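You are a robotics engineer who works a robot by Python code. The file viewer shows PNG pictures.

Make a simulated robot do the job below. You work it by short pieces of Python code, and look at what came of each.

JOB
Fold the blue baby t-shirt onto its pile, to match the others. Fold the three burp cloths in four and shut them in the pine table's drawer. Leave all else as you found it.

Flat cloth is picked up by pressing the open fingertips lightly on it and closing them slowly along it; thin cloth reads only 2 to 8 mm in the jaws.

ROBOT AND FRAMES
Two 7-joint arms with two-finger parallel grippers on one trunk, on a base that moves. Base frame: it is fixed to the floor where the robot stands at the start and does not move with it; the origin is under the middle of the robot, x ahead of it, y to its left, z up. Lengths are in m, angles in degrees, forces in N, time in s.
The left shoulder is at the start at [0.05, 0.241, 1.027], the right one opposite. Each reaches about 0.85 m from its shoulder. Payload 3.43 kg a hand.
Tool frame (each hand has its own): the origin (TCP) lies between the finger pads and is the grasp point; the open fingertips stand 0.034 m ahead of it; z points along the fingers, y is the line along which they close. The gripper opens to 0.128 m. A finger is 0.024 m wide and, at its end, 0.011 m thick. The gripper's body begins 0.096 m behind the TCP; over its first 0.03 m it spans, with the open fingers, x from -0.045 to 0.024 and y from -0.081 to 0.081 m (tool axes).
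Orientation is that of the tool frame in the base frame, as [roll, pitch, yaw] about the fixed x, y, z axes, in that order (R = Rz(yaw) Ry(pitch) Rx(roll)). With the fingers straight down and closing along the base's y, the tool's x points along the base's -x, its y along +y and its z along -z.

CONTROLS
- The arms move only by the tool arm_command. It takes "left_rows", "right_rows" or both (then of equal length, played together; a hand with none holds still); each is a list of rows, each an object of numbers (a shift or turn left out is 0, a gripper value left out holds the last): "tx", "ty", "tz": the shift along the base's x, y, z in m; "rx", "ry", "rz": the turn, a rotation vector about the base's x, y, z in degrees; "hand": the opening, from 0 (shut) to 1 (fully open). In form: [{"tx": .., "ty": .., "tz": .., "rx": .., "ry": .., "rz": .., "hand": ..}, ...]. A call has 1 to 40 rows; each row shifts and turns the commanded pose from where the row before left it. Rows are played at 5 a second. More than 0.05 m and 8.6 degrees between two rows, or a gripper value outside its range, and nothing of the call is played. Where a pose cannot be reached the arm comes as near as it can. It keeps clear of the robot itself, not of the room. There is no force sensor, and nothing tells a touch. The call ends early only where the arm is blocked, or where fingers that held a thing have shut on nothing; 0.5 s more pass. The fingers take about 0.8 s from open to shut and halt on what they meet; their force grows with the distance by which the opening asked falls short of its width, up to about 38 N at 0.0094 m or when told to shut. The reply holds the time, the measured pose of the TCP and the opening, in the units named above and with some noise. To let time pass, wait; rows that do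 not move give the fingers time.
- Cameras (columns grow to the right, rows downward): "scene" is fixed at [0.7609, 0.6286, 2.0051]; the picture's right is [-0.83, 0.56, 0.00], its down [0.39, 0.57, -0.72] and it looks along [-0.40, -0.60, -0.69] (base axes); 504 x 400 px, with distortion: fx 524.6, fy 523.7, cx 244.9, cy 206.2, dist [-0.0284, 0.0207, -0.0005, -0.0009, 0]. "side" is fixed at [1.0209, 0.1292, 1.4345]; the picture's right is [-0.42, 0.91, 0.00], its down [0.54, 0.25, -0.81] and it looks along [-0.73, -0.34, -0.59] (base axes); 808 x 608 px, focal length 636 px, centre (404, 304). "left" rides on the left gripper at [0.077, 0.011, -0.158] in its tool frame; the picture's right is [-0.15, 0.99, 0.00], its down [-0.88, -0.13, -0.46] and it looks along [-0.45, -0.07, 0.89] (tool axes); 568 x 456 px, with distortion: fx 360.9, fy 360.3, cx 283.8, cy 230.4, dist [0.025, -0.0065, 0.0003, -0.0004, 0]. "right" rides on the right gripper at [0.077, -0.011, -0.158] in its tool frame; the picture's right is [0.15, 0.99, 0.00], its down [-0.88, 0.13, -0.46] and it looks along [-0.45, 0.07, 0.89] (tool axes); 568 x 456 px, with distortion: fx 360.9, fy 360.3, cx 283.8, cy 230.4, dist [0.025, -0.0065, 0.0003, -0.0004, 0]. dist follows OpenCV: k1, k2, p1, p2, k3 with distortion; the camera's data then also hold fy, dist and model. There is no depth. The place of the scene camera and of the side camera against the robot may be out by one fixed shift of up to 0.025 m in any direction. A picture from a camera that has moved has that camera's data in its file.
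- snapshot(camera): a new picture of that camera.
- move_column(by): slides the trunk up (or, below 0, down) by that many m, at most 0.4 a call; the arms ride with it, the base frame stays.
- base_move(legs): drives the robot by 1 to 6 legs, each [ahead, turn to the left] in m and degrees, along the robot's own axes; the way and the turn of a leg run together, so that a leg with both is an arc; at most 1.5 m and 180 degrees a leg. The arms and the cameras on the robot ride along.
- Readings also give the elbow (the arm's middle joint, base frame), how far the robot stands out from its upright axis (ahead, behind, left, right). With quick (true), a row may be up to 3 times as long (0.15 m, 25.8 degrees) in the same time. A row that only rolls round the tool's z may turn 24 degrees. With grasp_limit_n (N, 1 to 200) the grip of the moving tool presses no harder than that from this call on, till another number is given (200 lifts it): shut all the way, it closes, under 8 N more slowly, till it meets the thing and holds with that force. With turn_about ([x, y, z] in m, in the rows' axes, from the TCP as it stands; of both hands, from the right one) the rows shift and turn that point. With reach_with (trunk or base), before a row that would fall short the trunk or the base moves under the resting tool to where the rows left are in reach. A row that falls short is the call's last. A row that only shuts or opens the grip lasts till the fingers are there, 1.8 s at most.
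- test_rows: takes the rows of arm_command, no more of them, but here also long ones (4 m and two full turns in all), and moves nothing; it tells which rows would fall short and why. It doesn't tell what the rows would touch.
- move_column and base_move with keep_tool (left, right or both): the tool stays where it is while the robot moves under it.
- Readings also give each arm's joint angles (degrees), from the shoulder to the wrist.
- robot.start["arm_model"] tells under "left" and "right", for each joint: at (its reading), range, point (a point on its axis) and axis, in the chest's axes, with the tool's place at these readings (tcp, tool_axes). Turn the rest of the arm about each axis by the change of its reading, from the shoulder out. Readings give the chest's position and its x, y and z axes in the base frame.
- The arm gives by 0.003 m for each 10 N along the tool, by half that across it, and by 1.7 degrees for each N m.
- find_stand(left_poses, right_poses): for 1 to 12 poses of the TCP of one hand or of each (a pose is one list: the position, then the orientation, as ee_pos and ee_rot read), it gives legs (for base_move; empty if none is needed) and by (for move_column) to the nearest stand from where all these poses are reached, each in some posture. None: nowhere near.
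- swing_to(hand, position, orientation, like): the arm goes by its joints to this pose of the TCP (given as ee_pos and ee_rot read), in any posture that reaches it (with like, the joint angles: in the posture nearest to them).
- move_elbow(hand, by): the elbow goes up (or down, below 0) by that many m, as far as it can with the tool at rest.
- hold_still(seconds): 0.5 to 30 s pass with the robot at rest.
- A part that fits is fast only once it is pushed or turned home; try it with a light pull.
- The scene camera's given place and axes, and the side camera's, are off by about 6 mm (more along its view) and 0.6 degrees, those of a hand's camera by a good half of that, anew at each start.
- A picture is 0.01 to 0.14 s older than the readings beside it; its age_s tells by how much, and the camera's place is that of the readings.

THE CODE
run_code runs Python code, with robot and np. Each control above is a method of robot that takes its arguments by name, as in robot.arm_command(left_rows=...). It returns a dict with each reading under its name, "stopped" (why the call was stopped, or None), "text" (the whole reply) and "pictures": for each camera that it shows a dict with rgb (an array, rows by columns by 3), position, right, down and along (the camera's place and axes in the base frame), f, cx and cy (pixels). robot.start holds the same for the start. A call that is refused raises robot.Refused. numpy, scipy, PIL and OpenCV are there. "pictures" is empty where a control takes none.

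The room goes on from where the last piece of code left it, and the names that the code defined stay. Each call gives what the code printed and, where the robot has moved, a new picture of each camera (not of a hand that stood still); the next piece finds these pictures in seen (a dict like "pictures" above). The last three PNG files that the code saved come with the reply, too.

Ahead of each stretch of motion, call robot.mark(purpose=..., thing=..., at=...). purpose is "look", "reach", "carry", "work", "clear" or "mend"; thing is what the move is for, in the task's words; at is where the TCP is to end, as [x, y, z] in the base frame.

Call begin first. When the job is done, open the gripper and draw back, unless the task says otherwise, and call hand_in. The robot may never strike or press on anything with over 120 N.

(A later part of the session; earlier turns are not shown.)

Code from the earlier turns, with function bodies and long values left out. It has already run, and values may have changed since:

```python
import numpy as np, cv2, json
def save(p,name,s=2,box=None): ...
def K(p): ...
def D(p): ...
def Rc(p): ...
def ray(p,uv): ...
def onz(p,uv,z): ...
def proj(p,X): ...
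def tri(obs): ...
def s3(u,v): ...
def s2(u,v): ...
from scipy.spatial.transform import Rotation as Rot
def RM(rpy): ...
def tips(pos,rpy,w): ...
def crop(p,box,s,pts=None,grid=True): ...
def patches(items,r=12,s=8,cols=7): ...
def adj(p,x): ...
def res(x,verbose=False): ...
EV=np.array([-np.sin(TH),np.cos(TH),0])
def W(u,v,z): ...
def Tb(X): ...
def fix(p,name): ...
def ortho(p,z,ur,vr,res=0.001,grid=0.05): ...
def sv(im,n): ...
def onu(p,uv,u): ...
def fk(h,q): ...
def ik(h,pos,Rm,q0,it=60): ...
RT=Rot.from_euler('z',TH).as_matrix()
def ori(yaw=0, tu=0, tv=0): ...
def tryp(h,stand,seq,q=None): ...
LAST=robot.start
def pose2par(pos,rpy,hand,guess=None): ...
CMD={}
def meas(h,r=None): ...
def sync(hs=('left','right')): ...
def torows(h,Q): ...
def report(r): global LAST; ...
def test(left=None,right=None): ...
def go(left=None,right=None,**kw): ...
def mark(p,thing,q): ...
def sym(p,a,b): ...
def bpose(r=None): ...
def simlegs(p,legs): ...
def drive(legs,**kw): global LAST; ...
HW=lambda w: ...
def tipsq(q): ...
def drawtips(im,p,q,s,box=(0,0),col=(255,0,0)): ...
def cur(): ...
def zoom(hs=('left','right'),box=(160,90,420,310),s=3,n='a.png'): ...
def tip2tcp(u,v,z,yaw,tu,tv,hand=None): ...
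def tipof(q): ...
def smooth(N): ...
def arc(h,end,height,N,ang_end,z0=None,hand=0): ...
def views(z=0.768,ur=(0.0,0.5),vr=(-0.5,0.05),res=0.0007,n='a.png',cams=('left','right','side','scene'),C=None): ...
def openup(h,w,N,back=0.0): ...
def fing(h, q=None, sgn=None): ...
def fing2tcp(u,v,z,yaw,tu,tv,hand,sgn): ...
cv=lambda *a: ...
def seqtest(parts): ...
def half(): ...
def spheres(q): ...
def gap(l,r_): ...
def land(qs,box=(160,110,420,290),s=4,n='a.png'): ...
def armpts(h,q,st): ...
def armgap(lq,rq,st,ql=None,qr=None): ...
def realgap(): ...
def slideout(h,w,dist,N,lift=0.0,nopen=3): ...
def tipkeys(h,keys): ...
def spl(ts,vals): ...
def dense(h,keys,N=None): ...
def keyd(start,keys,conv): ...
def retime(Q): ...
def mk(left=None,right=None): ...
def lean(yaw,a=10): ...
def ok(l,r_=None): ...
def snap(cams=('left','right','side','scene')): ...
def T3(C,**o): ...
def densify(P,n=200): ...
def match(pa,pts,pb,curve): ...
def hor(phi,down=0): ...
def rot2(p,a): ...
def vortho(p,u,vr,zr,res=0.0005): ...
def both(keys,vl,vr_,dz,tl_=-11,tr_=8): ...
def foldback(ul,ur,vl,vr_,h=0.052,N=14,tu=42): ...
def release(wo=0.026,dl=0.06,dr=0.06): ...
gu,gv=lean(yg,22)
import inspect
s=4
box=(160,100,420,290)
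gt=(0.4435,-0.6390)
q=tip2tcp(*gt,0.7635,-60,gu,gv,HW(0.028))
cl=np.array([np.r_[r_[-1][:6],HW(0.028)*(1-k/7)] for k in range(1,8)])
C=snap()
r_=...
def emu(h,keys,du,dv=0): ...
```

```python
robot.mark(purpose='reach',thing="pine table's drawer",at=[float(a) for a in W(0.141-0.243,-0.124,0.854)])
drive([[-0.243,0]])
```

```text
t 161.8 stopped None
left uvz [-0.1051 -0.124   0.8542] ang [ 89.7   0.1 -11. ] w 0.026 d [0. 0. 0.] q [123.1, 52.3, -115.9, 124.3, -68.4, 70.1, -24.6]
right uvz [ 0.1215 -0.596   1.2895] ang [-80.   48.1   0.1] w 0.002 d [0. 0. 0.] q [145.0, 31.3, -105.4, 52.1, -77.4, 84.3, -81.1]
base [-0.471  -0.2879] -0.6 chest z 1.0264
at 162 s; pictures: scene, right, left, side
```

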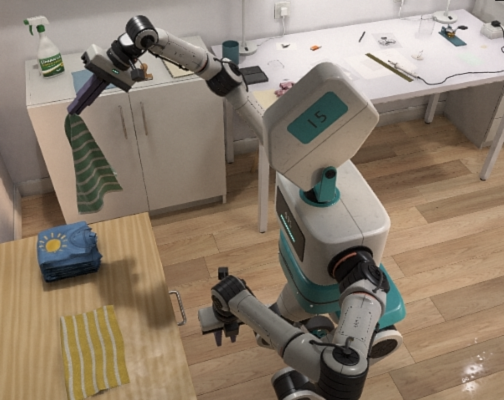

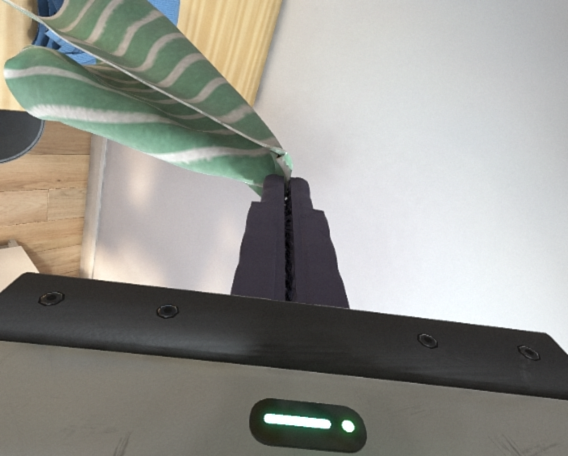

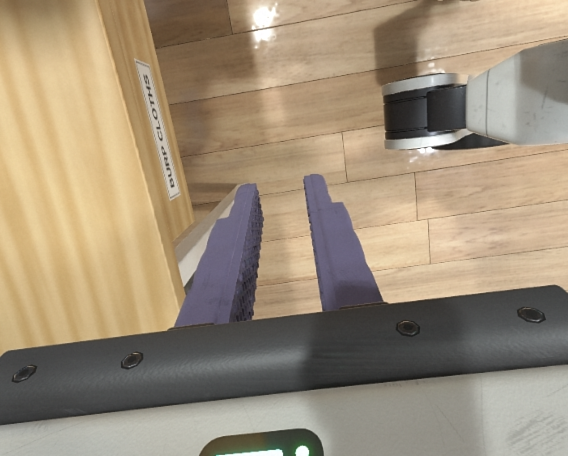

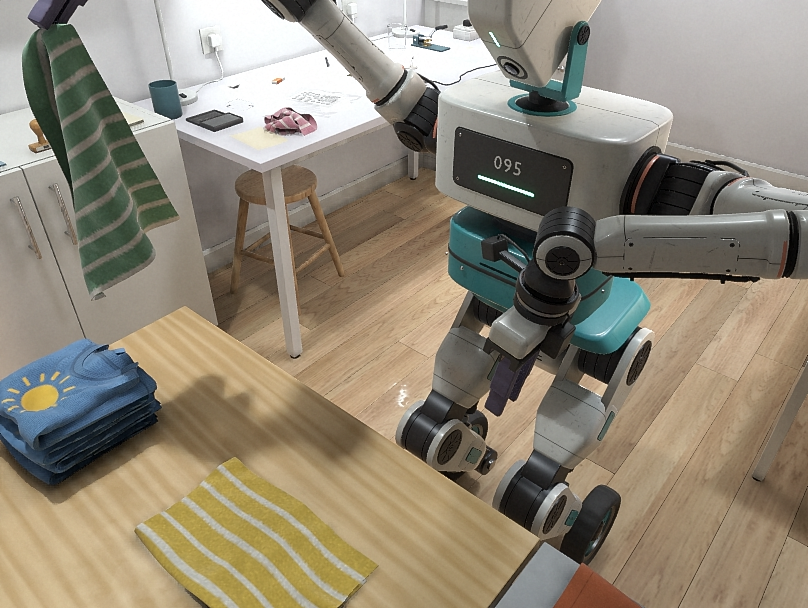

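```python
l=tipkeys('left',[(5,-0.075,-0.24,0.79,90,14,-13,HW(0.028)),(10,-0.046,-0.335,0.735,90,26,-15,HW(0.028))])
if ok(l):
    mark('reach',"pine table's drawer",l[-1]);go(l)
C=snap();sv(crop(C['left'],(120,0,460,300),3),'a.png')
```

```text
every row is in reach
t 168.0 stopped None
left uvz [-0.0603 -0.3269  0.7639] ang [ 90.1  25.8 -15.1] w 0.029 d [ 0.5 -0.4 -0.5] q [108.7, 10.8, -118.3, 119.1, -119.7, 55.9, 32.3]
right uvz [ 0.1236 -0.5957  1.2883] ang [-80.1  47.9   0.1] w 0.002 d [ 2.1  0.3 -1.2] q [144.9, 31.3, -105.4, 52.2, -77.3, 84.3, -81.0]
base [-0.4708 -0.2879] -0.6 chest z 1.027
at 168 s; pictures: scene, left, side, a.png
```

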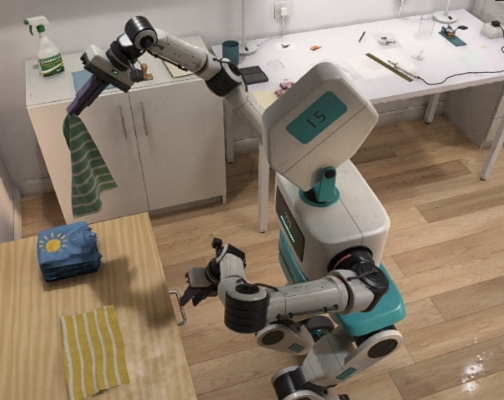

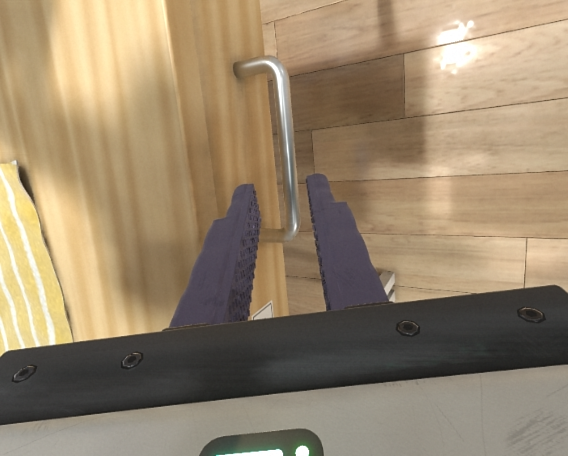

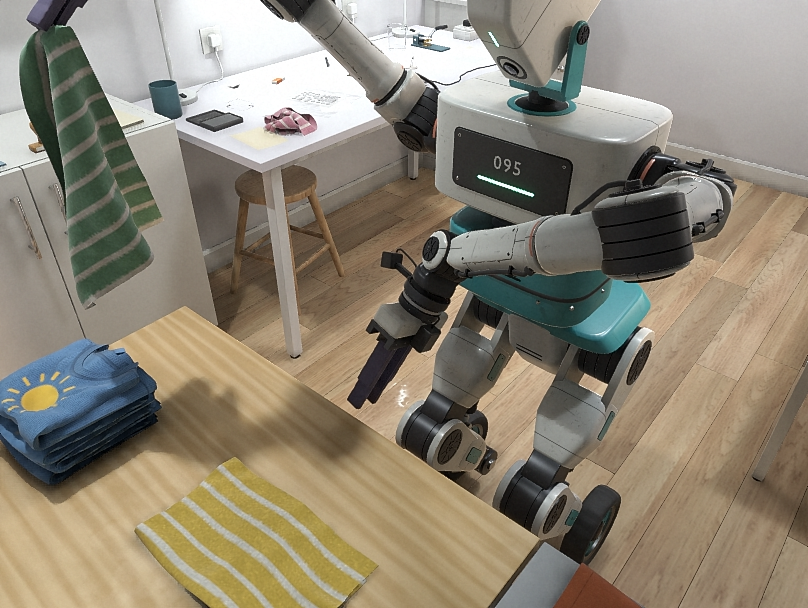

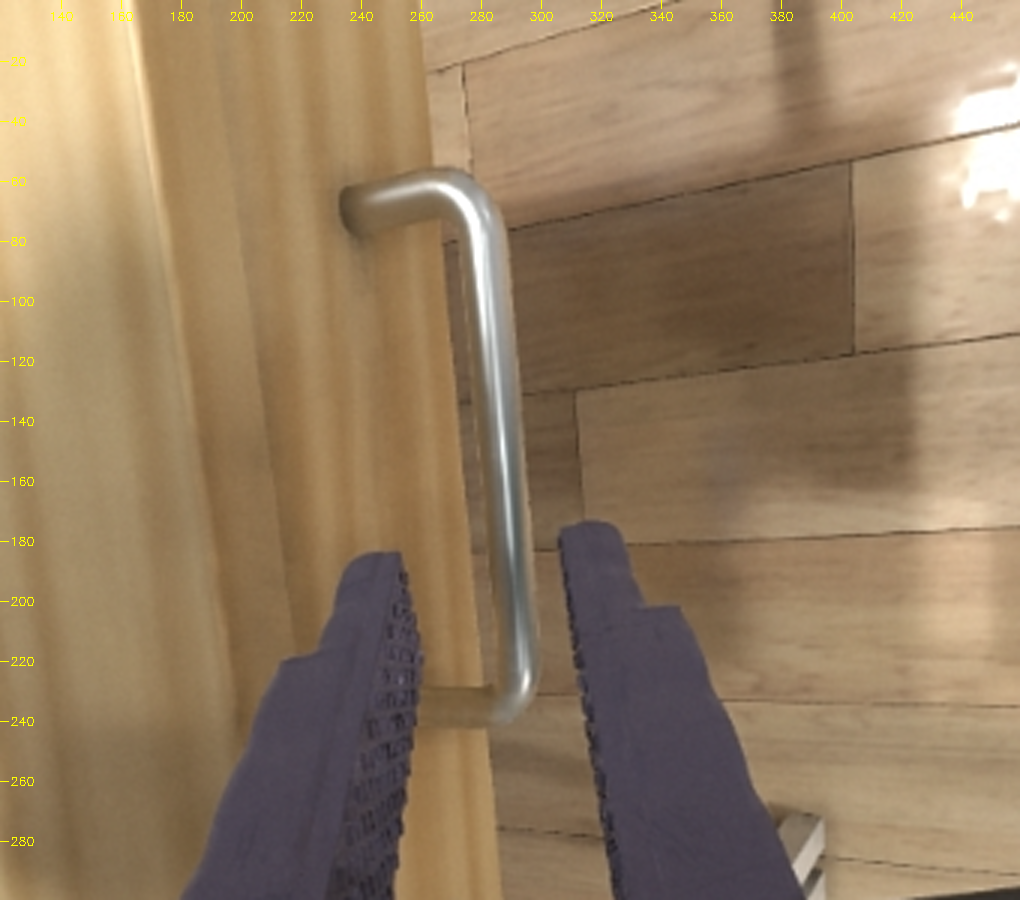

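```python
sv(crop(C['scene'],(150,270,210,340),12),'a.png')
for z in(0.68,0.687,0.694):
    print(z,[Tb(onz(C['left'],uv,z)).round(4)[:2] for uv in[(281,80),(287,140),(293,220),(238,69),(262,236)]])
```

```text
0.68 [array([-0.0215, -0.4095]), array([-0.0226, -0.3692]), array([-0.0224, -0.3108]), array([ 0.0127, -0.4221]), array([ 0.0063, -0.2972])]
0.687 [array([-0.0251, -0.4081]), array([-0.0261, -0.3691]), array([-0.026 , -0.3123]), array([ 0.0081, -0.4203]), array([ 0.0019, -0.2992])]
0.694 [array([-0.0287, -0.4067]), array([-0.0297, -0.3689]), array([-0.0295, -0.3139]), array([ 0.0035, -0.4186]), array([-0.0025, -0.3011])]
at 168 s; pictures: a.png
```

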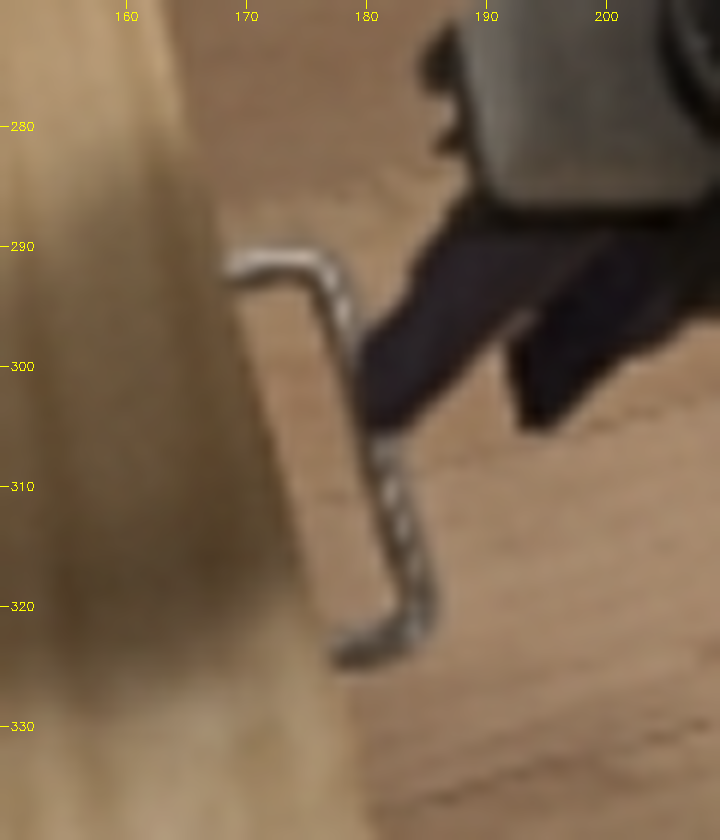

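```python
print(T3(C,left=(275,66),scene=(176.2,291.7)))
print(T3(C,left=(291,233),scene=(184.0,322.0)))
# bar as intersection of two planes
def plane(p,a,b):
    o,d1=ray(p,a);_,d2=ray(p,b);n=np.cross(d1,d2);n/=np.linalg.norm(n);return n,n@o
n1,c1=plane(C['left'],(282,90),(293,215));n2,c2=plane(C['scene'],(178.2,296),(184.0,318))
for v in(-0.33,-0.36,-0.39):
    X=np.linalg.solve(np.array([n1,n2,EV]),[c1,c2,EV@W(0,v,0)]);print(Tb(X).round(4))
```

```text
(array([-0.0245, -0.4157,  0.6914]), [0.0009, 0.0009])
(array([-0.0239, -0.3028,  0.6879]), [0.0001, 0.0001])
[-0.027  -0.33    0.6887]
[-0.0272 -0.36    0.6898]
[-0.0274 -0.39    0.6909]
at 168 s; pictures: none, as the robot has not moved
```

```python
def barq(ub,vb,tu,tv,hand,dep=0.016):
    d=RT.T@ori(90,tu,tv)[:,2];p=np.array([ub,vb,0.689])+dep*d
    return tip2tcp(*p,90,tu,tv,hand)
g=barq(-0.027,-0.345,26,-15,HW(0.024))
app=keyd(CMD['left'],[(5,*g)],lambda *a:np.array(a))
for tuE,D_ in((26,0.21),(18,0.21),(12,0.21),(8,0.21)):
    pull=np.array([barq(-0.027-D_*s_,-0.345,26+(tuE-26)*s_,-15,0) for s_ in smooth(14)])
    print(tuE,end=' ');test(np.vstack([app,pull]))
```

```text
26 left hand would fall short: row 16, 17, 18, 19 (row 16: the arm would meet the robot's body; short by 0.01 m and 0.0 degrees; no clear posture reaches the last pose from here; it does with the base -0.1 m ahead and 0.0 to the left; it does with the tool turned by [-12.0, 23.0, -14.0] degrees about the base axes; with reach_with the robot looks for a place from which the rows are in reach)
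18 left hand would fall short: row 18, 19 (row 18: the arm would meet the robot's body; short by 0.007 m and 0.0 degrees; the last pose is in reach with the trunk moved by 0.2 m; with reach_with the robot looks for a place from which the rows are in reach)
12 every row is in reach
8 every row is in reach
at 168 s; pictures: scene, side
```

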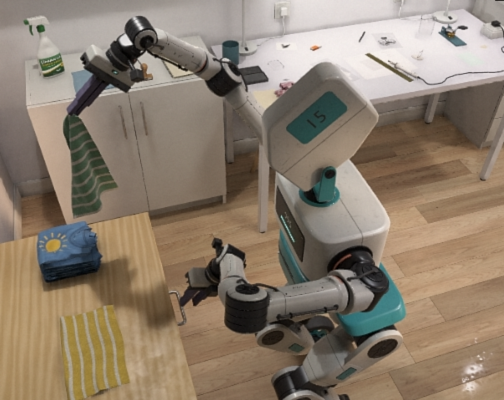

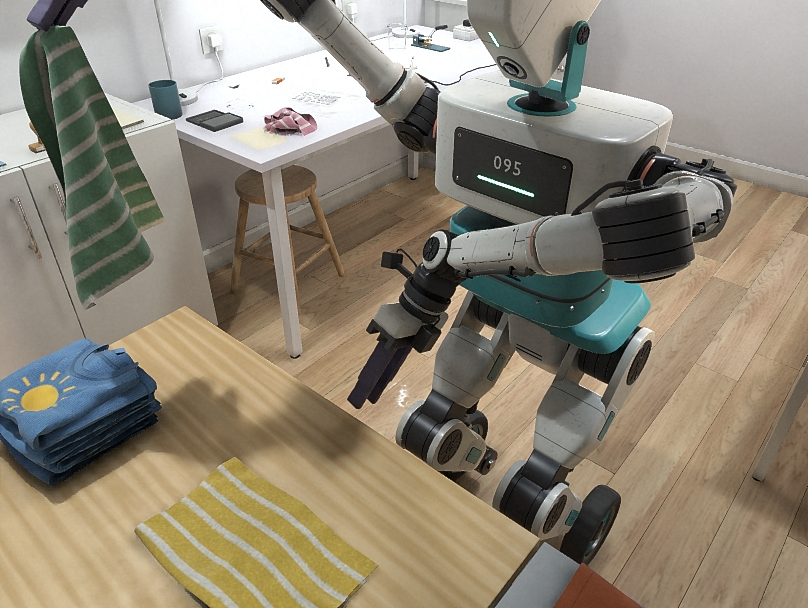

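```python
g=barq(-0.0275,-0.345,18,-15,HW(0.024))
pre=g.copy();pre[:3]-=0.028*(RT.T@ori(90,18,-15)[:,2])
app=keyd(CMD['left'],[(3,*pre),(6,*g)],lambda *a:np.array(a))
cl=np.array([np.r_[g[:6],HW(w)] for w in(0.012,0.0,0.0)])
mark('reach',"pine table's drawer",g);go(np.vstack([app,cl]))
if 0.004<LAST['left_width']<0.014:
    e=barq(-0.027-0.21,-0.345,12,-15,0);mark('work',"pine table's drawer",e)
    go(np.array([barq(-0.027-d_,-0.345,18,-15,0) for d_ in(0.005,0.012)]))
    if abs(meas('left')[0]-CMD['left'][0])<0.005:
        go(np.array([barq(-0.039-0.198*s_,-0.345,18-6*s_,-15,0) for s_ in smooth(12)]))
```

```text
t 170.7 stopped None
left uvz [-0.032  -0.3405  0.7048] ang [ 89.   17.5 -15. ] w 0.0108 d [ 1.  -0.1 -0.7] q [101.4, 8.1, -121.4, 104.1, -110.1, 46.6, 16.6]
right uvz [ 0.1236 -0.596   1.2882] ang [-80.1  47.9   0.1] w 0.002 d [ 2.1 -0.  -1.3] q [145.0, 31.1, -105.4, 51.8, -77.3, 84.4, -81.2]
base [-0.4708 -0.2879] -0.6 chest z 1.0259
t 171.5 stopped None
left uvz [-0.0413 -0.3406  0.7048] ang [ 89.   17.6 -15.1] w 0.0108 d [ 3.2 -0.2 -0.7] q [101.4, 8.2, -121.3, 106.1, -112.1, 47.4, 19.2]
right uvz [ 0.1239 -0.5961  1.2881] ang [-80.1  47.9   0.1] w 0.002 d [ 2.3 -0.1 -1.4] q [145.0, 31.1, -105.4, 51.8, -77.3, 84.4, -81.2]
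base [-0.4708 -0.2879] -0.6 chest z 1.0259
t 174.2 stopped None
left uvz [-0.2371 -0.3413  0.7057] ang [ 89.5  12.4 -14.9] w 0.0108 d [ 3.6 -0.9 -0.3] q [97.3, -1.6, -116.7, 131.5, -124.3, 65.0, 53.7]
right uvz [ 0.1238 -0.596   1.2881] ang [-80.1  47.9   0.1] w 0.002 d [ 2.3  0.  -1.4] q [144.9, 31.5, -105.5, 52.5, -77.4, 84.2, -80.8]
base [-0.4708 -0.2879] -0.6 chest z 1.0279
at 174 s; pictures: scene, left, side
```

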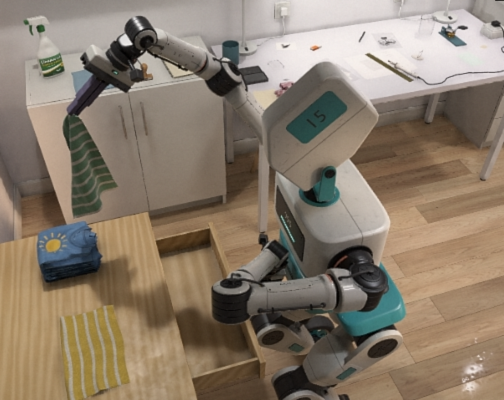

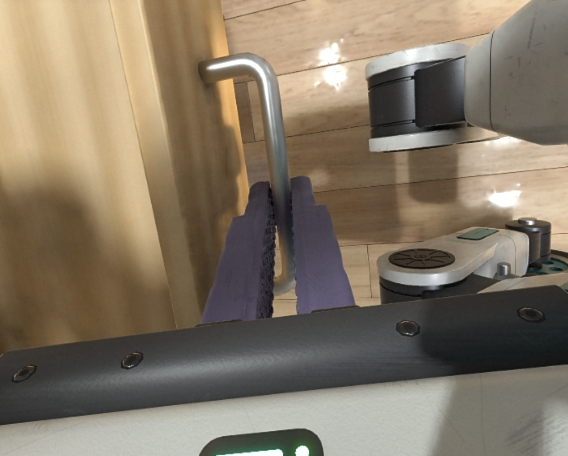

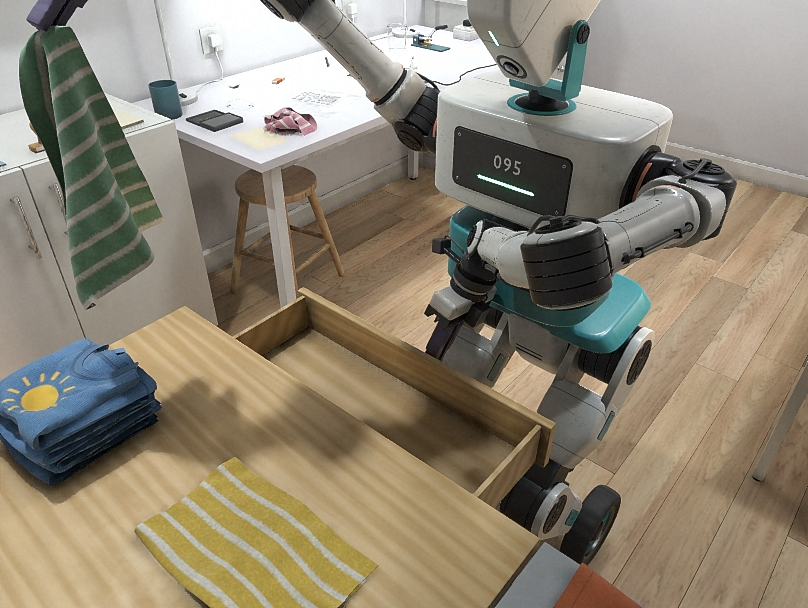

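```python
C=snap();DR0=C
sv(crop(C['side'],(220,270,580,540),3),'a.png')
sv(crop(C['scene'],(140,210,280,400),6),'b.png')
views(0.765,(0.05,0.40),(-0.45,-0.05),0.0007,'c.png',('side','scene'),C)
```

```text
at 174 s; pictures: a.png, b.png, c.png
```

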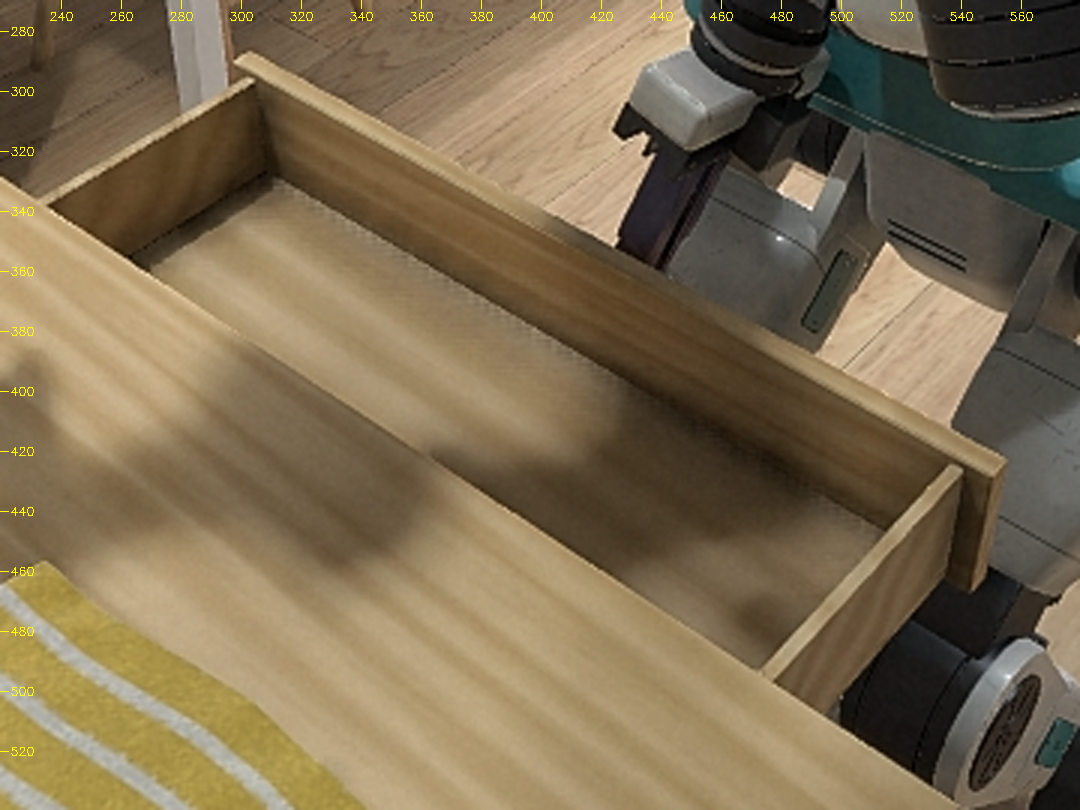

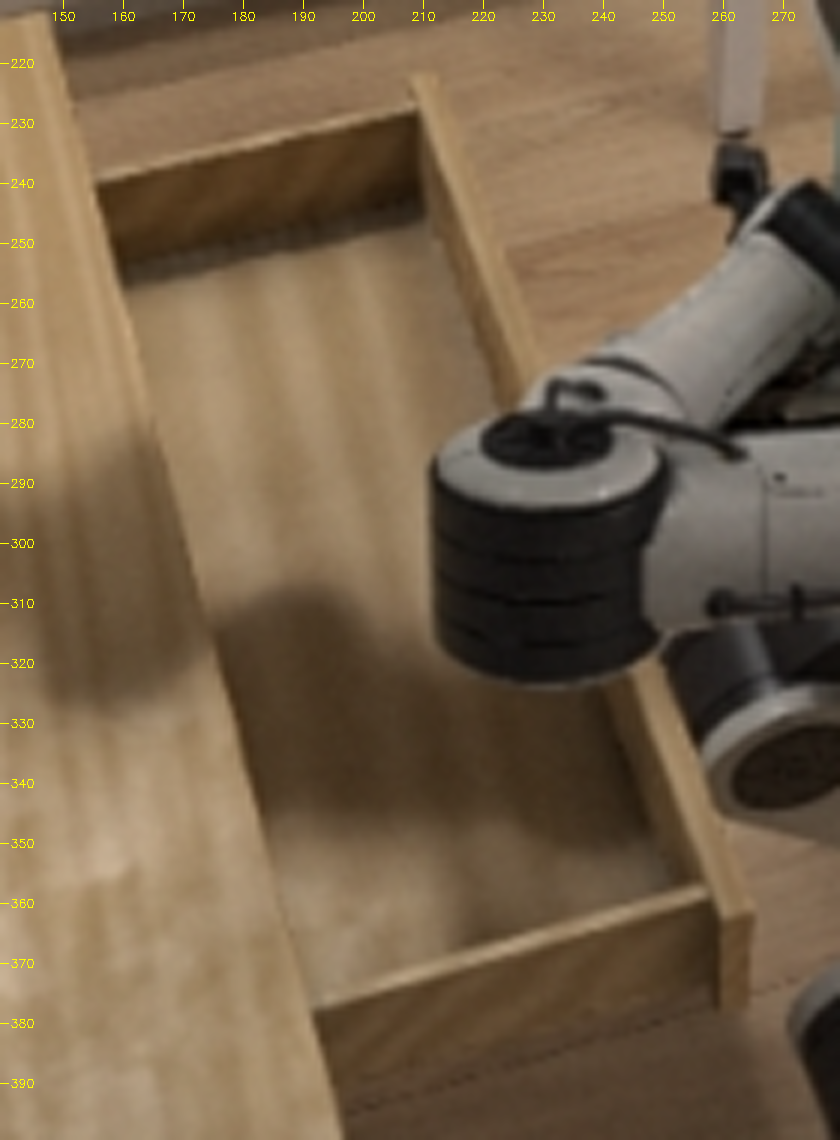

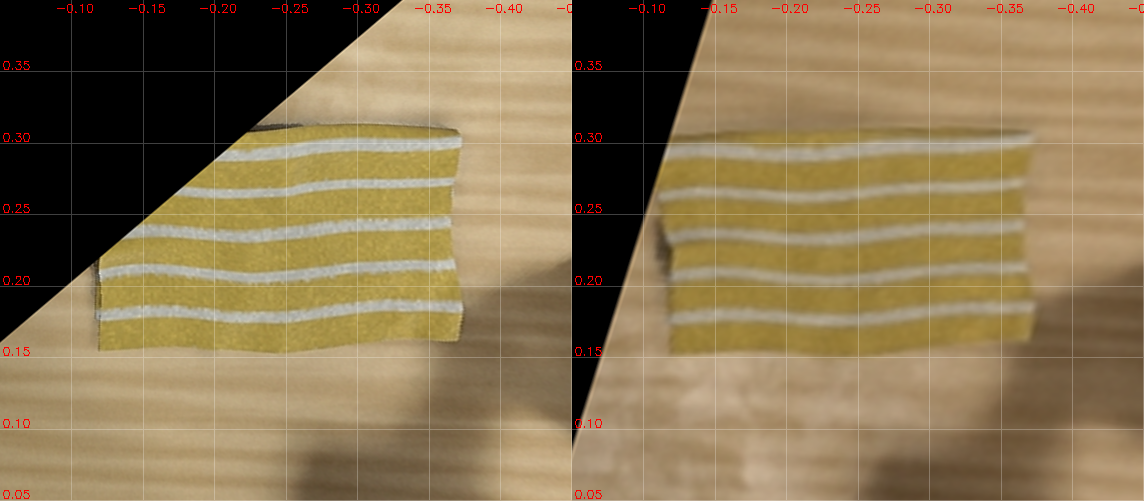

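```python
print('floor corner R',T3(C,side=(310,327),scene=(209.8,242.5)))
print('side top R',T3(C,side=(304,297.5),scene=(209,228)))
print('front top R',T3(C,side=(301,289),scene=(210,222.5)))
print('side top L',T3(C,side=(538,426),scene=(257,357.5)))
print('front top L',T3(C,side=(552,426),scene=(262.5,361.7)))
print('front bot L',T3(C,side=(546,466),scene=(262,378)))
```

```text
floor corner R (array([-0.1806, -0.6053,  0.6616]), [0.0009, 0.0009])
side top R (array([-0.1832, -0.6156,  0.7245]), [0.0007, 0.0007])
front top R (array([-0.1913, -0.6318,  0.7326]), [0.0007, 0.0007])
side top L (array([-0.1831, -0.1064,  0.7269]), [0.0008, 0.0008])
front top L (array([-0.1925, -0.0885,  0.731 ]), [0.0002, 0.0002])
front bot L (array([-0.192 , -0.0856,  0.6456]), [0.001, 0.001])
at 174 s; pictures: none, as the robot has not moved
```

```python
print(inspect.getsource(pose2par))
def tilted(yaw,tu,a,yz=0):
    # lean tu forward, then tilt by a about the u axis (a<0: fingers toward -v), then yaw by yz
    Rm=RT@Rot.from_euler('z',yz,degrees=True).as_matrix()@Rot.from_euler('x',a,degrees=True).as_matrix()@RT.T@ori(yaw,tu,0)
    return pose2par(W(0,0,0),Rot.from_matrix(Rm).as_euler('xyz',degrees=True),0,yaw+yz)[3:6]
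def boxpts(x,y,z,n=5):
    g=np.array(np.meshgrid(np.linspace(*x,n),np.linspace(*y,n),np.linspace(*z,n*2))).reshape(3,-1).T;return g
def handpts(q,h='left'):
    w=q[6]*0.064;P=[]
    for sg in(1,-1):
        P+= [boxpts((-.012,.012),(sg*w,sg*(w+.011)),(0.014,0.034)),boxpts((-.012,.012),(sg*w,sg*(w+.019)),(-0.03,0.014)),boxpts((-.014,.014),(sg*w,sg*(w+.028)),(-0.096,-0.03))]
    P+=[boxpts((-.045,.024),(-.081,.081),(-0.15,-0.096),7),boxpts((-.045,.045),(-.045,.045),(-0.28,-0.15))]
    cy=0.011 if h=='left' else -0.011
    P+=[boxpts((.055,.10),(cy-.028,cy+.028),(-0.19,-0.15))]
    P=np.vstack(P);return q[:3]+P@(RT.T@ori(*q[3:6])).T
OBS={'table':((0,.625),(-.725,0),(.735,.76)),'front':((-.201,-.182),(-.635,-.085),(.648,.733)),'wl':((-.182,0),(-.112,-.10),(.65,.727)),'wr':((-.182,0),(-.622,-.608),(.65,.727)),'floor':((-.182,.2),(-.61,-.11),(.65,.662)),'pile':((.16,.355),(-.665,-.495),(.76,.85))}
def clear(qs,h='left'):
    out={}
    for n,b in OBS.items():
        lo=np.array([a[0] for a in b]);hi=np.array([a[1] for a in b]);m=[]
        for q in qs:
            P=handpts(q,h);d=np.maximum(lo-P,P-hi);m.append((np.linalg.norm(np.maximum(d,0),axis=1)+np.minimum(d.max(1),0)).min())
        out[n]=(round(float(min(m)),3),int(np.argmin(m)))
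    return out
for yw in(0,180):
    a=tilted(yw,22,-42);print(yw,a.round(1),clear([tip2tcp(-0.075,-0.47,0.68,*a,0)]))
    t0=tipof(CMD['left'])
    l=tipkeys('left',[(3,t0[0],t0[1],t0[2]+0.07,90,12,-15,.2),(18,0.246,-0.243,0.80,yw,22,0,.4),(20,0.246,-0.243,0.764,yw,22,0,.4),(25,0.2,-0.28,0.93,yw,22,0,0),(33,-0.085,-0.53,0.84,*tilted(yw,22,-35),0),(39,-0.075,-0.47,0.68,*a,0)])
    Q=retime({'left':l});rows=torows('left',Q['left']);print(len(rows))
    # coarse test
    keep=[2,6,10,14,17,19,24,28,32,35,38]
    print(robot.test_rows(left_rows=torows('left',l[keep]))['text'])
```

```text
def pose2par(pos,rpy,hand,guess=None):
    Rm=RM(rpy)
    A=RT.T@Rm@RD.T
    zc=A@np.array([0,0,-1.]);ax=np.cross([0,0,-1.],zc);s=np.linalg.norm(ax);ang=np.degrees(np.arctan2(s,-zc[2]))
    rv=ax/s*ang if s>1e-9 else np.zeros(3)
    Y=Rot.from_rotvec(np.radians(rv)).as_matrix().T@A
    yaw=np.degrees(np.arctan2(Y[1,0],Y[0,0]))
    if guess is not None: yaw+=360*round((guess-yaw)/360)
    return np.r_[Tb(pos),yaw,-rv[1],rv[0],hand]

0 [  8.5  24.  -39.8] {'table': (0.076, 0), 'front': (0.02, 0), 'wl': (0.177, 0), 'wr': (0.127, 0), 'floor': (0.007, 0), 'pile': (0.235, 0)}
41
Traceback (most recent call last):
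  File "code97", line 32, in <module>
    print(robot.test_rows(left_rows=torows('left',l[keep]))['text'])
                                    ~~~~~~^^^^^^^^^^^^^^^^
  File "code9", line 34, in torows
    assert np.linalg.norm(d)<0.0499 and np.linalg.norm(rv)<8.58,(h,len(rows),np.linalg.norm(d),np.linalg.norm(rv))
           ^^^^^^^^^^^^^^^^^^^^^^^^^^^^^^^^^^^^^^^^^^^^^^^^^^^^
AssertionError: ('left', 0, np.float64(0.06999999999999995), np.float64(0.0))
at 174 s; pictures: none, as the robot has not moved
```

```python
def rowsL(h,Q,q0=None):
    p=CMD[h] if q0 is None else q0;rows=[]
    for q in Q:
        d=W(*q[:3])-W(*p[:3]);rv=np.degrees(Rot.from_matrix(ori(*q[3:6])@ori(*p[3:6]).T).as_rotvec())
        rows.append(dict(tx=float(d[0]),ty=float(d[1]),tz=float(d[2]),rx=float(rv[0]),ry=float(rv[1]),rz=float(rv[2]),hand=float(np.clip(q[6],0,1))));p=q
    return rows
def ctest(l=None,r_=None,st=3):
    rows={}
    for h,Q in(('left',l),('right',r_)):
        if Q is not None:
            idx=list(range(len(Q)-1,-1,-st))[::-1];rows[h+'_rows']=rowsL(h,Q[idx])
    t=robot.test_rows(**rows)['text'];print(t[:330]);return 'every row' in t
for yw in(0,180):
    a=tilted(yw,22,-42);print(yw,a.round(1),clear([tip2tcp(-0.075,-0.47,0.68,*a,0)]))
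    t0=tipof(CMD['left'])
    l=tipkeys('left',[(3,t0[0],t0[1],t0[2]+0.07,90,12,-15,.2),(18,0.246,-0.243,0.80,yw,22,0,.4),(21,0.246,-0.243,0.764,yw,22,0,.4),(27,0.2,-0.28,0.93,yw,22,0,0),(36,-0.085,-0.53,0.84,*tilted(yw,22,-35),0),(42,-0.075,-0.47,0.68,*a,0)])
    ctest(l)
```

```text
0 [  8.5  24.  -39.8] {'table': (0.076, 0), 'front': (0.02, 0), 'wl': (0.177, 0), 'wr': (0.127, 0), 'floor': (0.007, 0), 'pile': (0.235, 0)}
every row is in reach
180 [188.5  24.  -39.8] {'table': (0.076, 0), 'front': (0.001, 0), 'wl': (0.181, 0), 'wr': (0.127, 0), 'floor': (0.007, 0), 'pile': (0.235, 0)}
every row is in reach
at 174 s; pictures: scene, side
```

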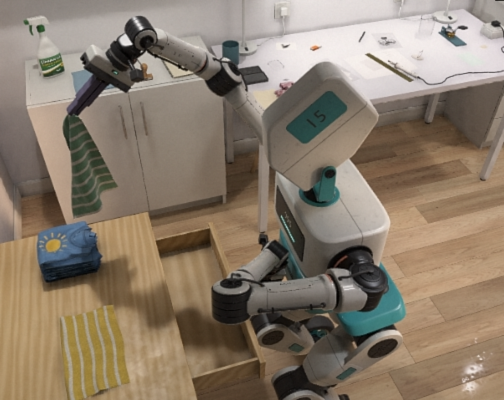

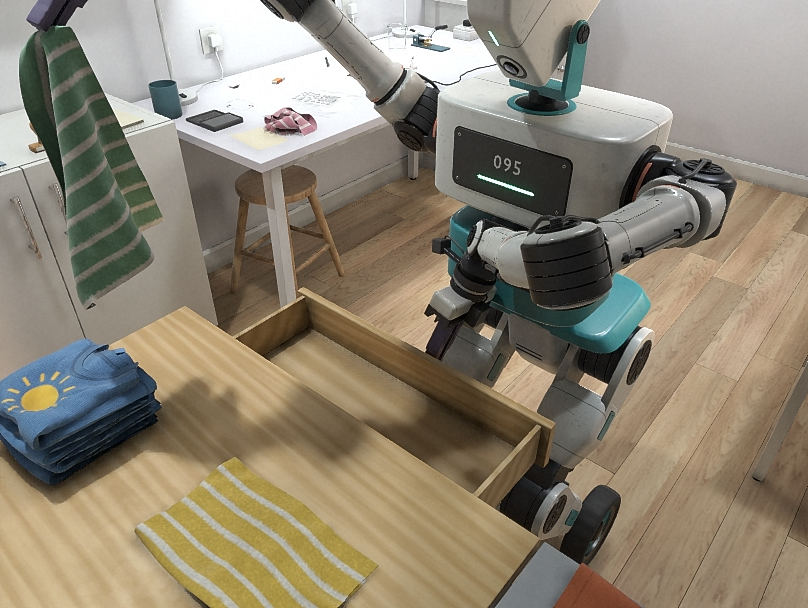

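```python
sync(('left',))
t0=tipof(CMD['left']);a0=CMD['left'][3:6].copy()
op=np.array([np.r_[CMD['left'][:6],HW(0.022)]]*2)
ay=tilted(0,21,0,1.4)
l=tipkeys('left',[(3,t0[0]-0.001,t0[1]+0.008,t0[2]+0.06,*a0,HW(0.022)),(6,t0[0]+0.05,t0[1]+0.03,0.80,75,12,-12,HW(0.03)),(12,0.09,-0.26,0.835,25,18,-4,HW(0.044)),(17,0.238,-0.243,0.805,*ay,HW(0.046))])
l[:,6]=np.maximum(l[:,6],HW(0.022))
l=np.vstack([op,l]);print(clear(l))
if ok(l):
    mark('reach','yellow burp cloth',l[-1]);go(l)
C=snap();views(0.765,(0.10,0.36),(-0.42,-0.07),0.0006,'a.png',('left','side'),C)
```

```text
{'table': (0.041, 18), 'front': (0.003, 0), 'wl': (0.164, 12), 'wr': (0.248, 0), 'floor': (0.029, 0), 'pile': (0.182, 18)}
every row is in reach
t 180.9 stopped None
left uvz [ 0.2233 -0.2418  0.8358] ang [ 2.4 20.9  1.1] w 0.0458 d [-2.5  1.5 -0.9] q [91.4, -1.3, -85.2, 36.0, -106.8, 78.2, -138.7]
right uvz [ 0.1237 -0.596   1.2882] ang [-80.1  47.9   0.1] w 0.002 d [ 2.2 -0.  -1.3] q [145.0, 31.3, -105.4, 52.2, -77.3, 84.3, -81.0]
base [-0.4708 -0.2879] -0.6 chest z 1.0271
at 181 s; pictures: scene, left, side, a.png
```

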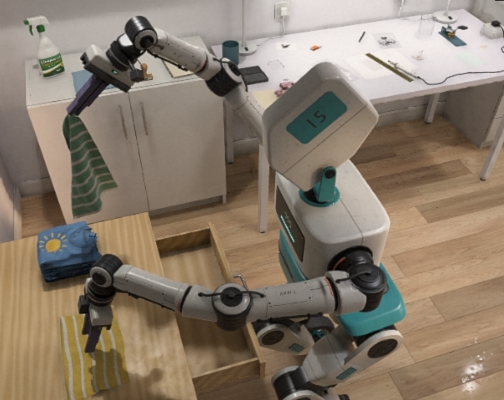

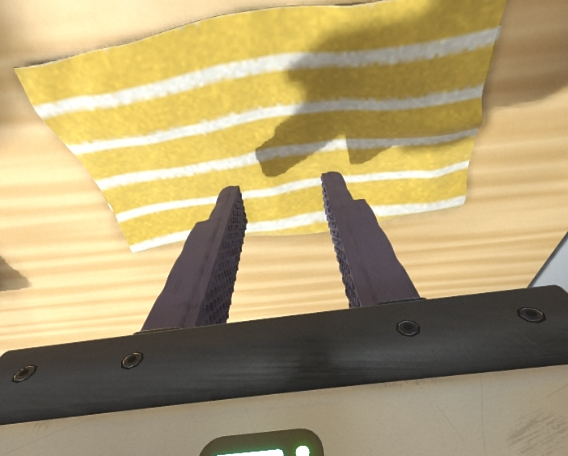

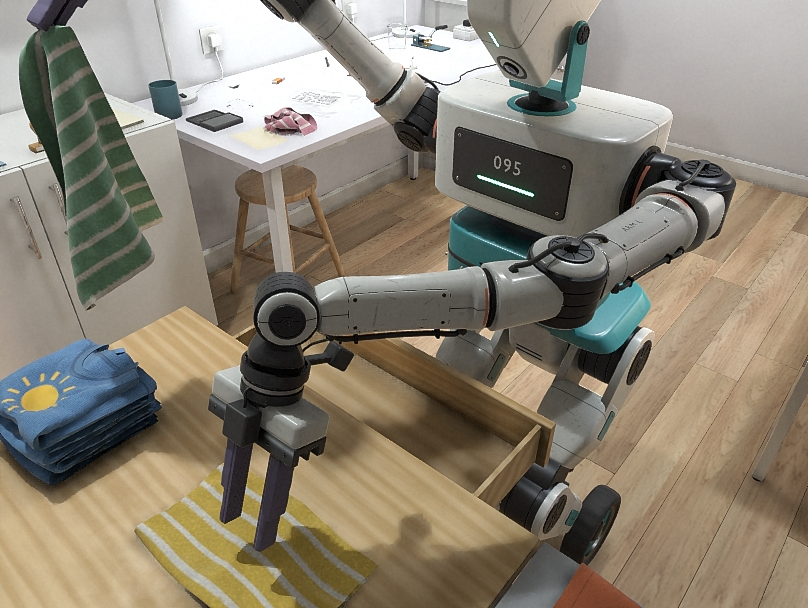

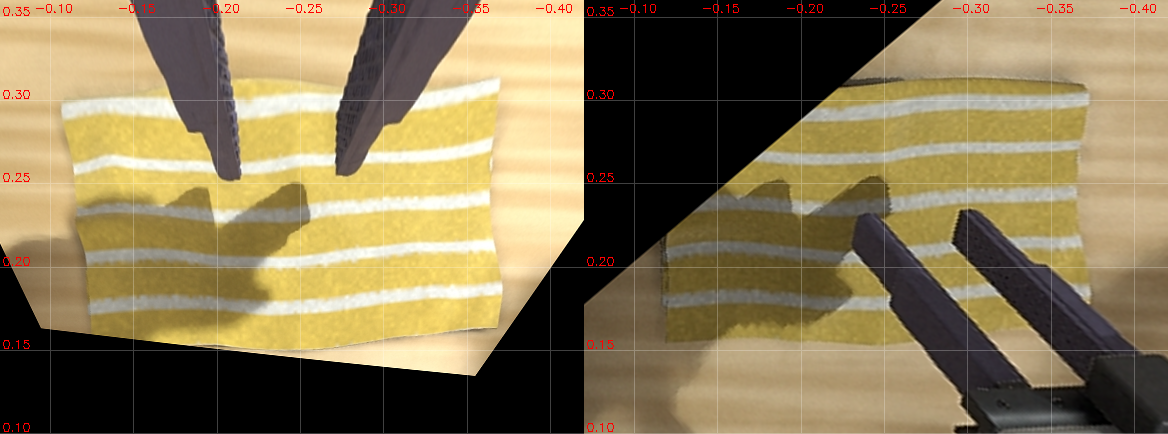

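```python
ay=tilted(0,22,0,2.3);ay[2]-=0.3
l=tipkeys('left',[(3,0.243,-0.2425,0.776,*ay,HW(0.046)),(5,0.244,-0.2425,0.764,*ay,HW(0.046))])
cl=np.array([np.r_[l[-1][:6],HW(0.046)*(1-k/10)] for k in range(1,11)])
l=np.vstack([l,cl])
if ok(l):
    mark('reach','yellow burp cloth',l[-1]);go(l)
C=snap();views(0.765,(0.10,0.36),(-0.42,-0.07),0.0006,'a.png',('left','side'),C)
```

```text
every row is in reach
t 195.6 stopped None
left uvz [ 0.2293 -0.2423  0.7969] ang [ 2.8 22.1  1.1] w 0.0086 d [-2.   0.5  1.4] q [87.8, -1.7, -86.9, 35.2, -108.6, 73.4, -137.3]
right uvz [ 0.1232 -0.596   1.2885] ang [-80.1  47.9   0.1] w 0.002 d [ 1.6  0.1 -1. ] q [144.9, 31.3, -105.4, 52.2, -77.3, 84.3, -81.0]
base [-0.4708 -0.2879] -0.6 chest z 1.0271
at 196 s; pictures: scene, left, side, a.png
```

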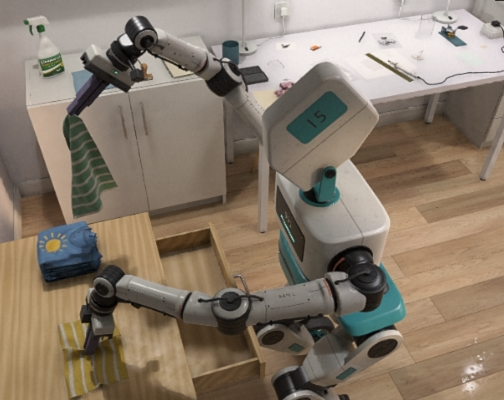

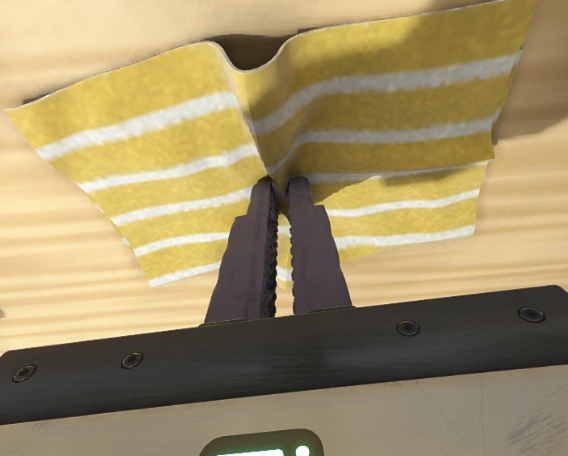

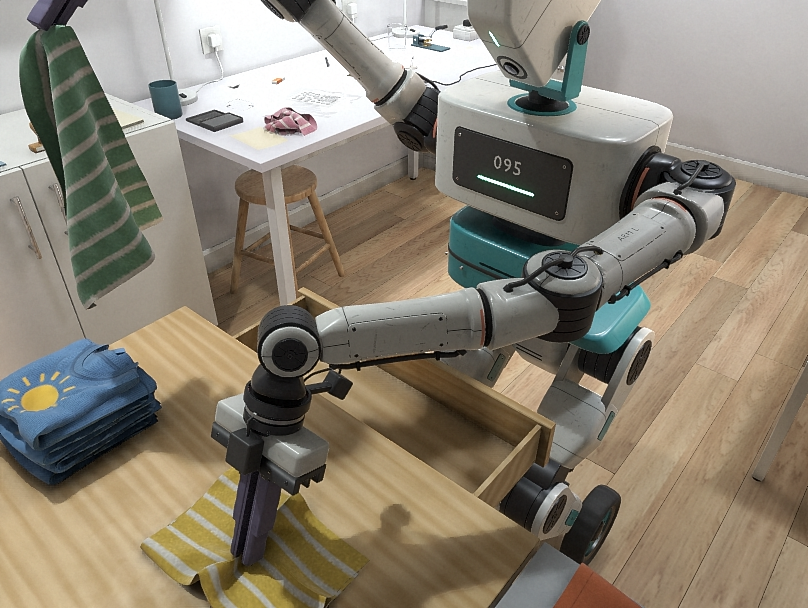

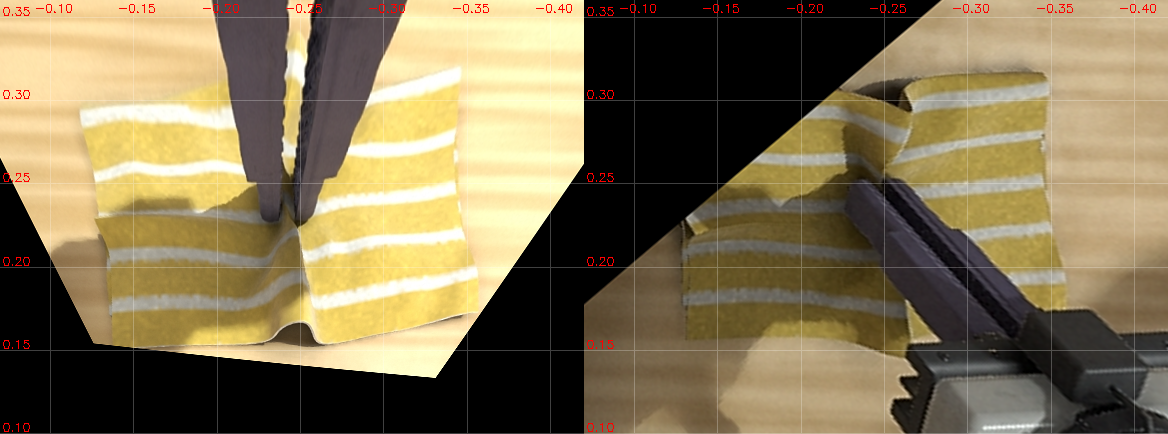

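```python
ay2=tilted(0,22,-6,1)
l=tipkeys('left',[(5,0.238,-0.2425,0.83,*ay,0),(9,0.21,-0.25,0.895,*ay,0),(15,0.10,-0.30,0.915,*ay2,0)])
if ok(l):
    mark('work','yellow burp cloth',l[-1]);go(l)
C=snap();sv(crop(C['side'],(200,330,480,580),3),'a.png');sv(crop(C['scene'],(60,230,220,390),5),'b.png')
```

```text
every row is in reach
t 199.1 stopped None
left uvz [ 0.0854 -0.296   0.9457] ang [ 3.1 22.1 -4.7] w 0.0081 d [-1.8  0.9 -0.7] q [99.7, 11.0, -77.9, 79.8, -102.3, 93.1, -108.5]
right uvz [ 0.1237 -0.5958  1.2882] ang [-80.1  47.9   0.1] w 0.002 d [ 2.1  0.2 -1.3] q [145.0, 31.2, -105.4, 52.0, -77.3, 84.3, -81.1]
base [-0.4708 -0.2879] -0.6 chest z 1.0264
at 199 s; pictures: scene, left, side, a.png, b.png
```

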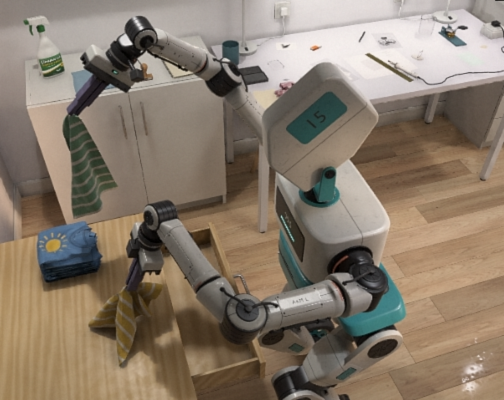

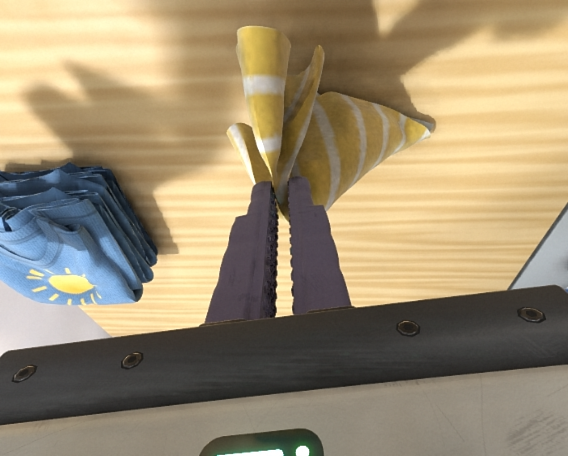

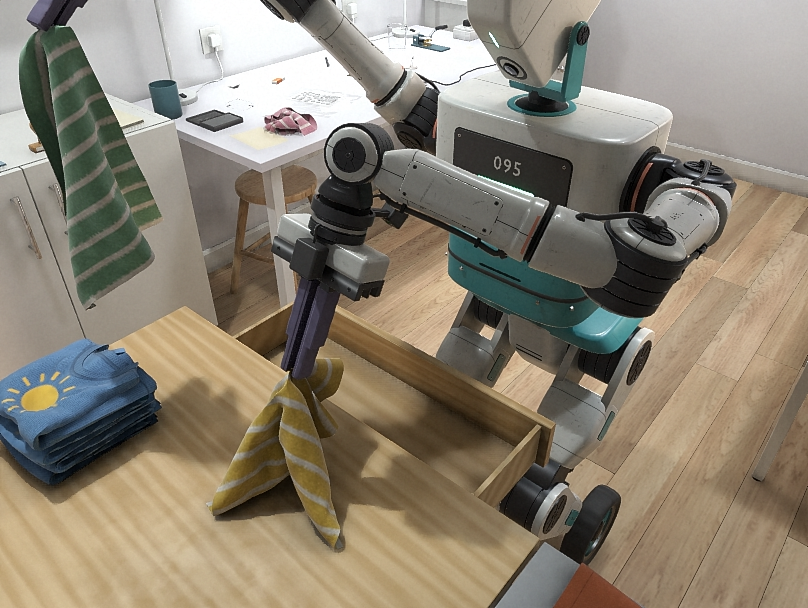

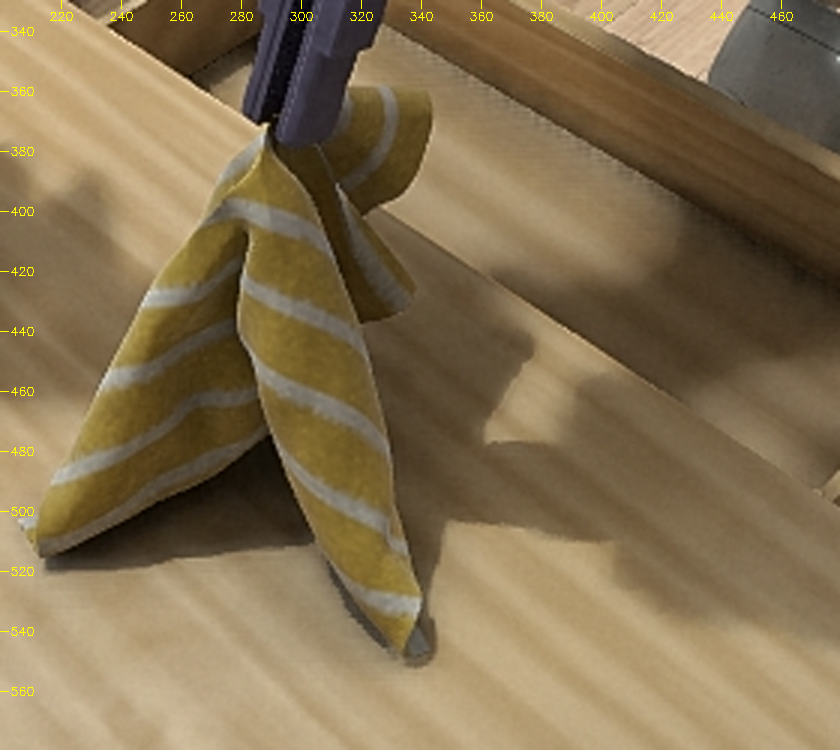

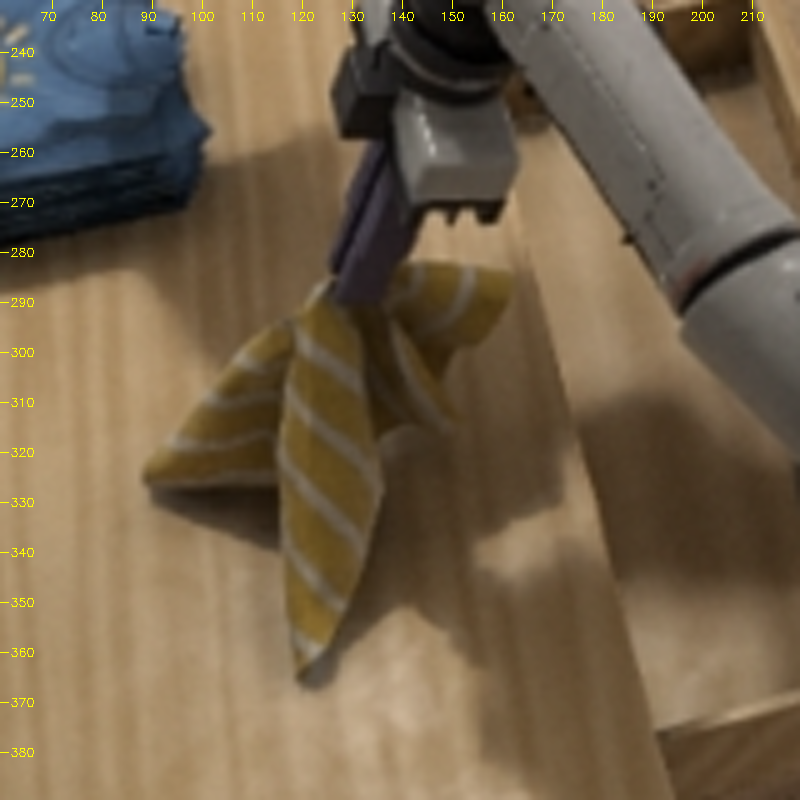

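```python
print('far right',T3(C,side=(213,514),scene=(88.5,325.5)))
print('far left',T3(C,side=(335,548),scene=(119.5,365),left=(430,128)))
print('near left',T3(C,side=(338,428),scene=(151,315)))
print('near left b',T3(C,side=(338,428),scene=(151,315),left=(320,46)))
print('near ridge',T3(C,side=(342,361),scene=(161.5,284),left=(263,27)))
print('tip',tipof(meas('left')))
sv(crop(C['left'],(200,0,460,240),4),'a.png')
```

```text
far right (array([ 0.2342, -0.3189,  0.7637]), [0.0008, 0.0008])
far left (array([ 0.168 , -0.1733,  0.7605]), [0.0013, 0.0028, 0.0038])
near left (array([ 0.0639, -0.2703,  0.8084]), [0.0001, 0.0001])
near left b (array([ 0.0626, -0.2734,  0.8046]), [0.0011, 0.0014, 0.0007])
near ridge (array([ 0.0199, -0.3028,  0.8802]), [0.0029, 0.004, 0.0014])
tip [ 0.0982 -0.2988  0.9143]
at 199 s; pictures: a.png
```

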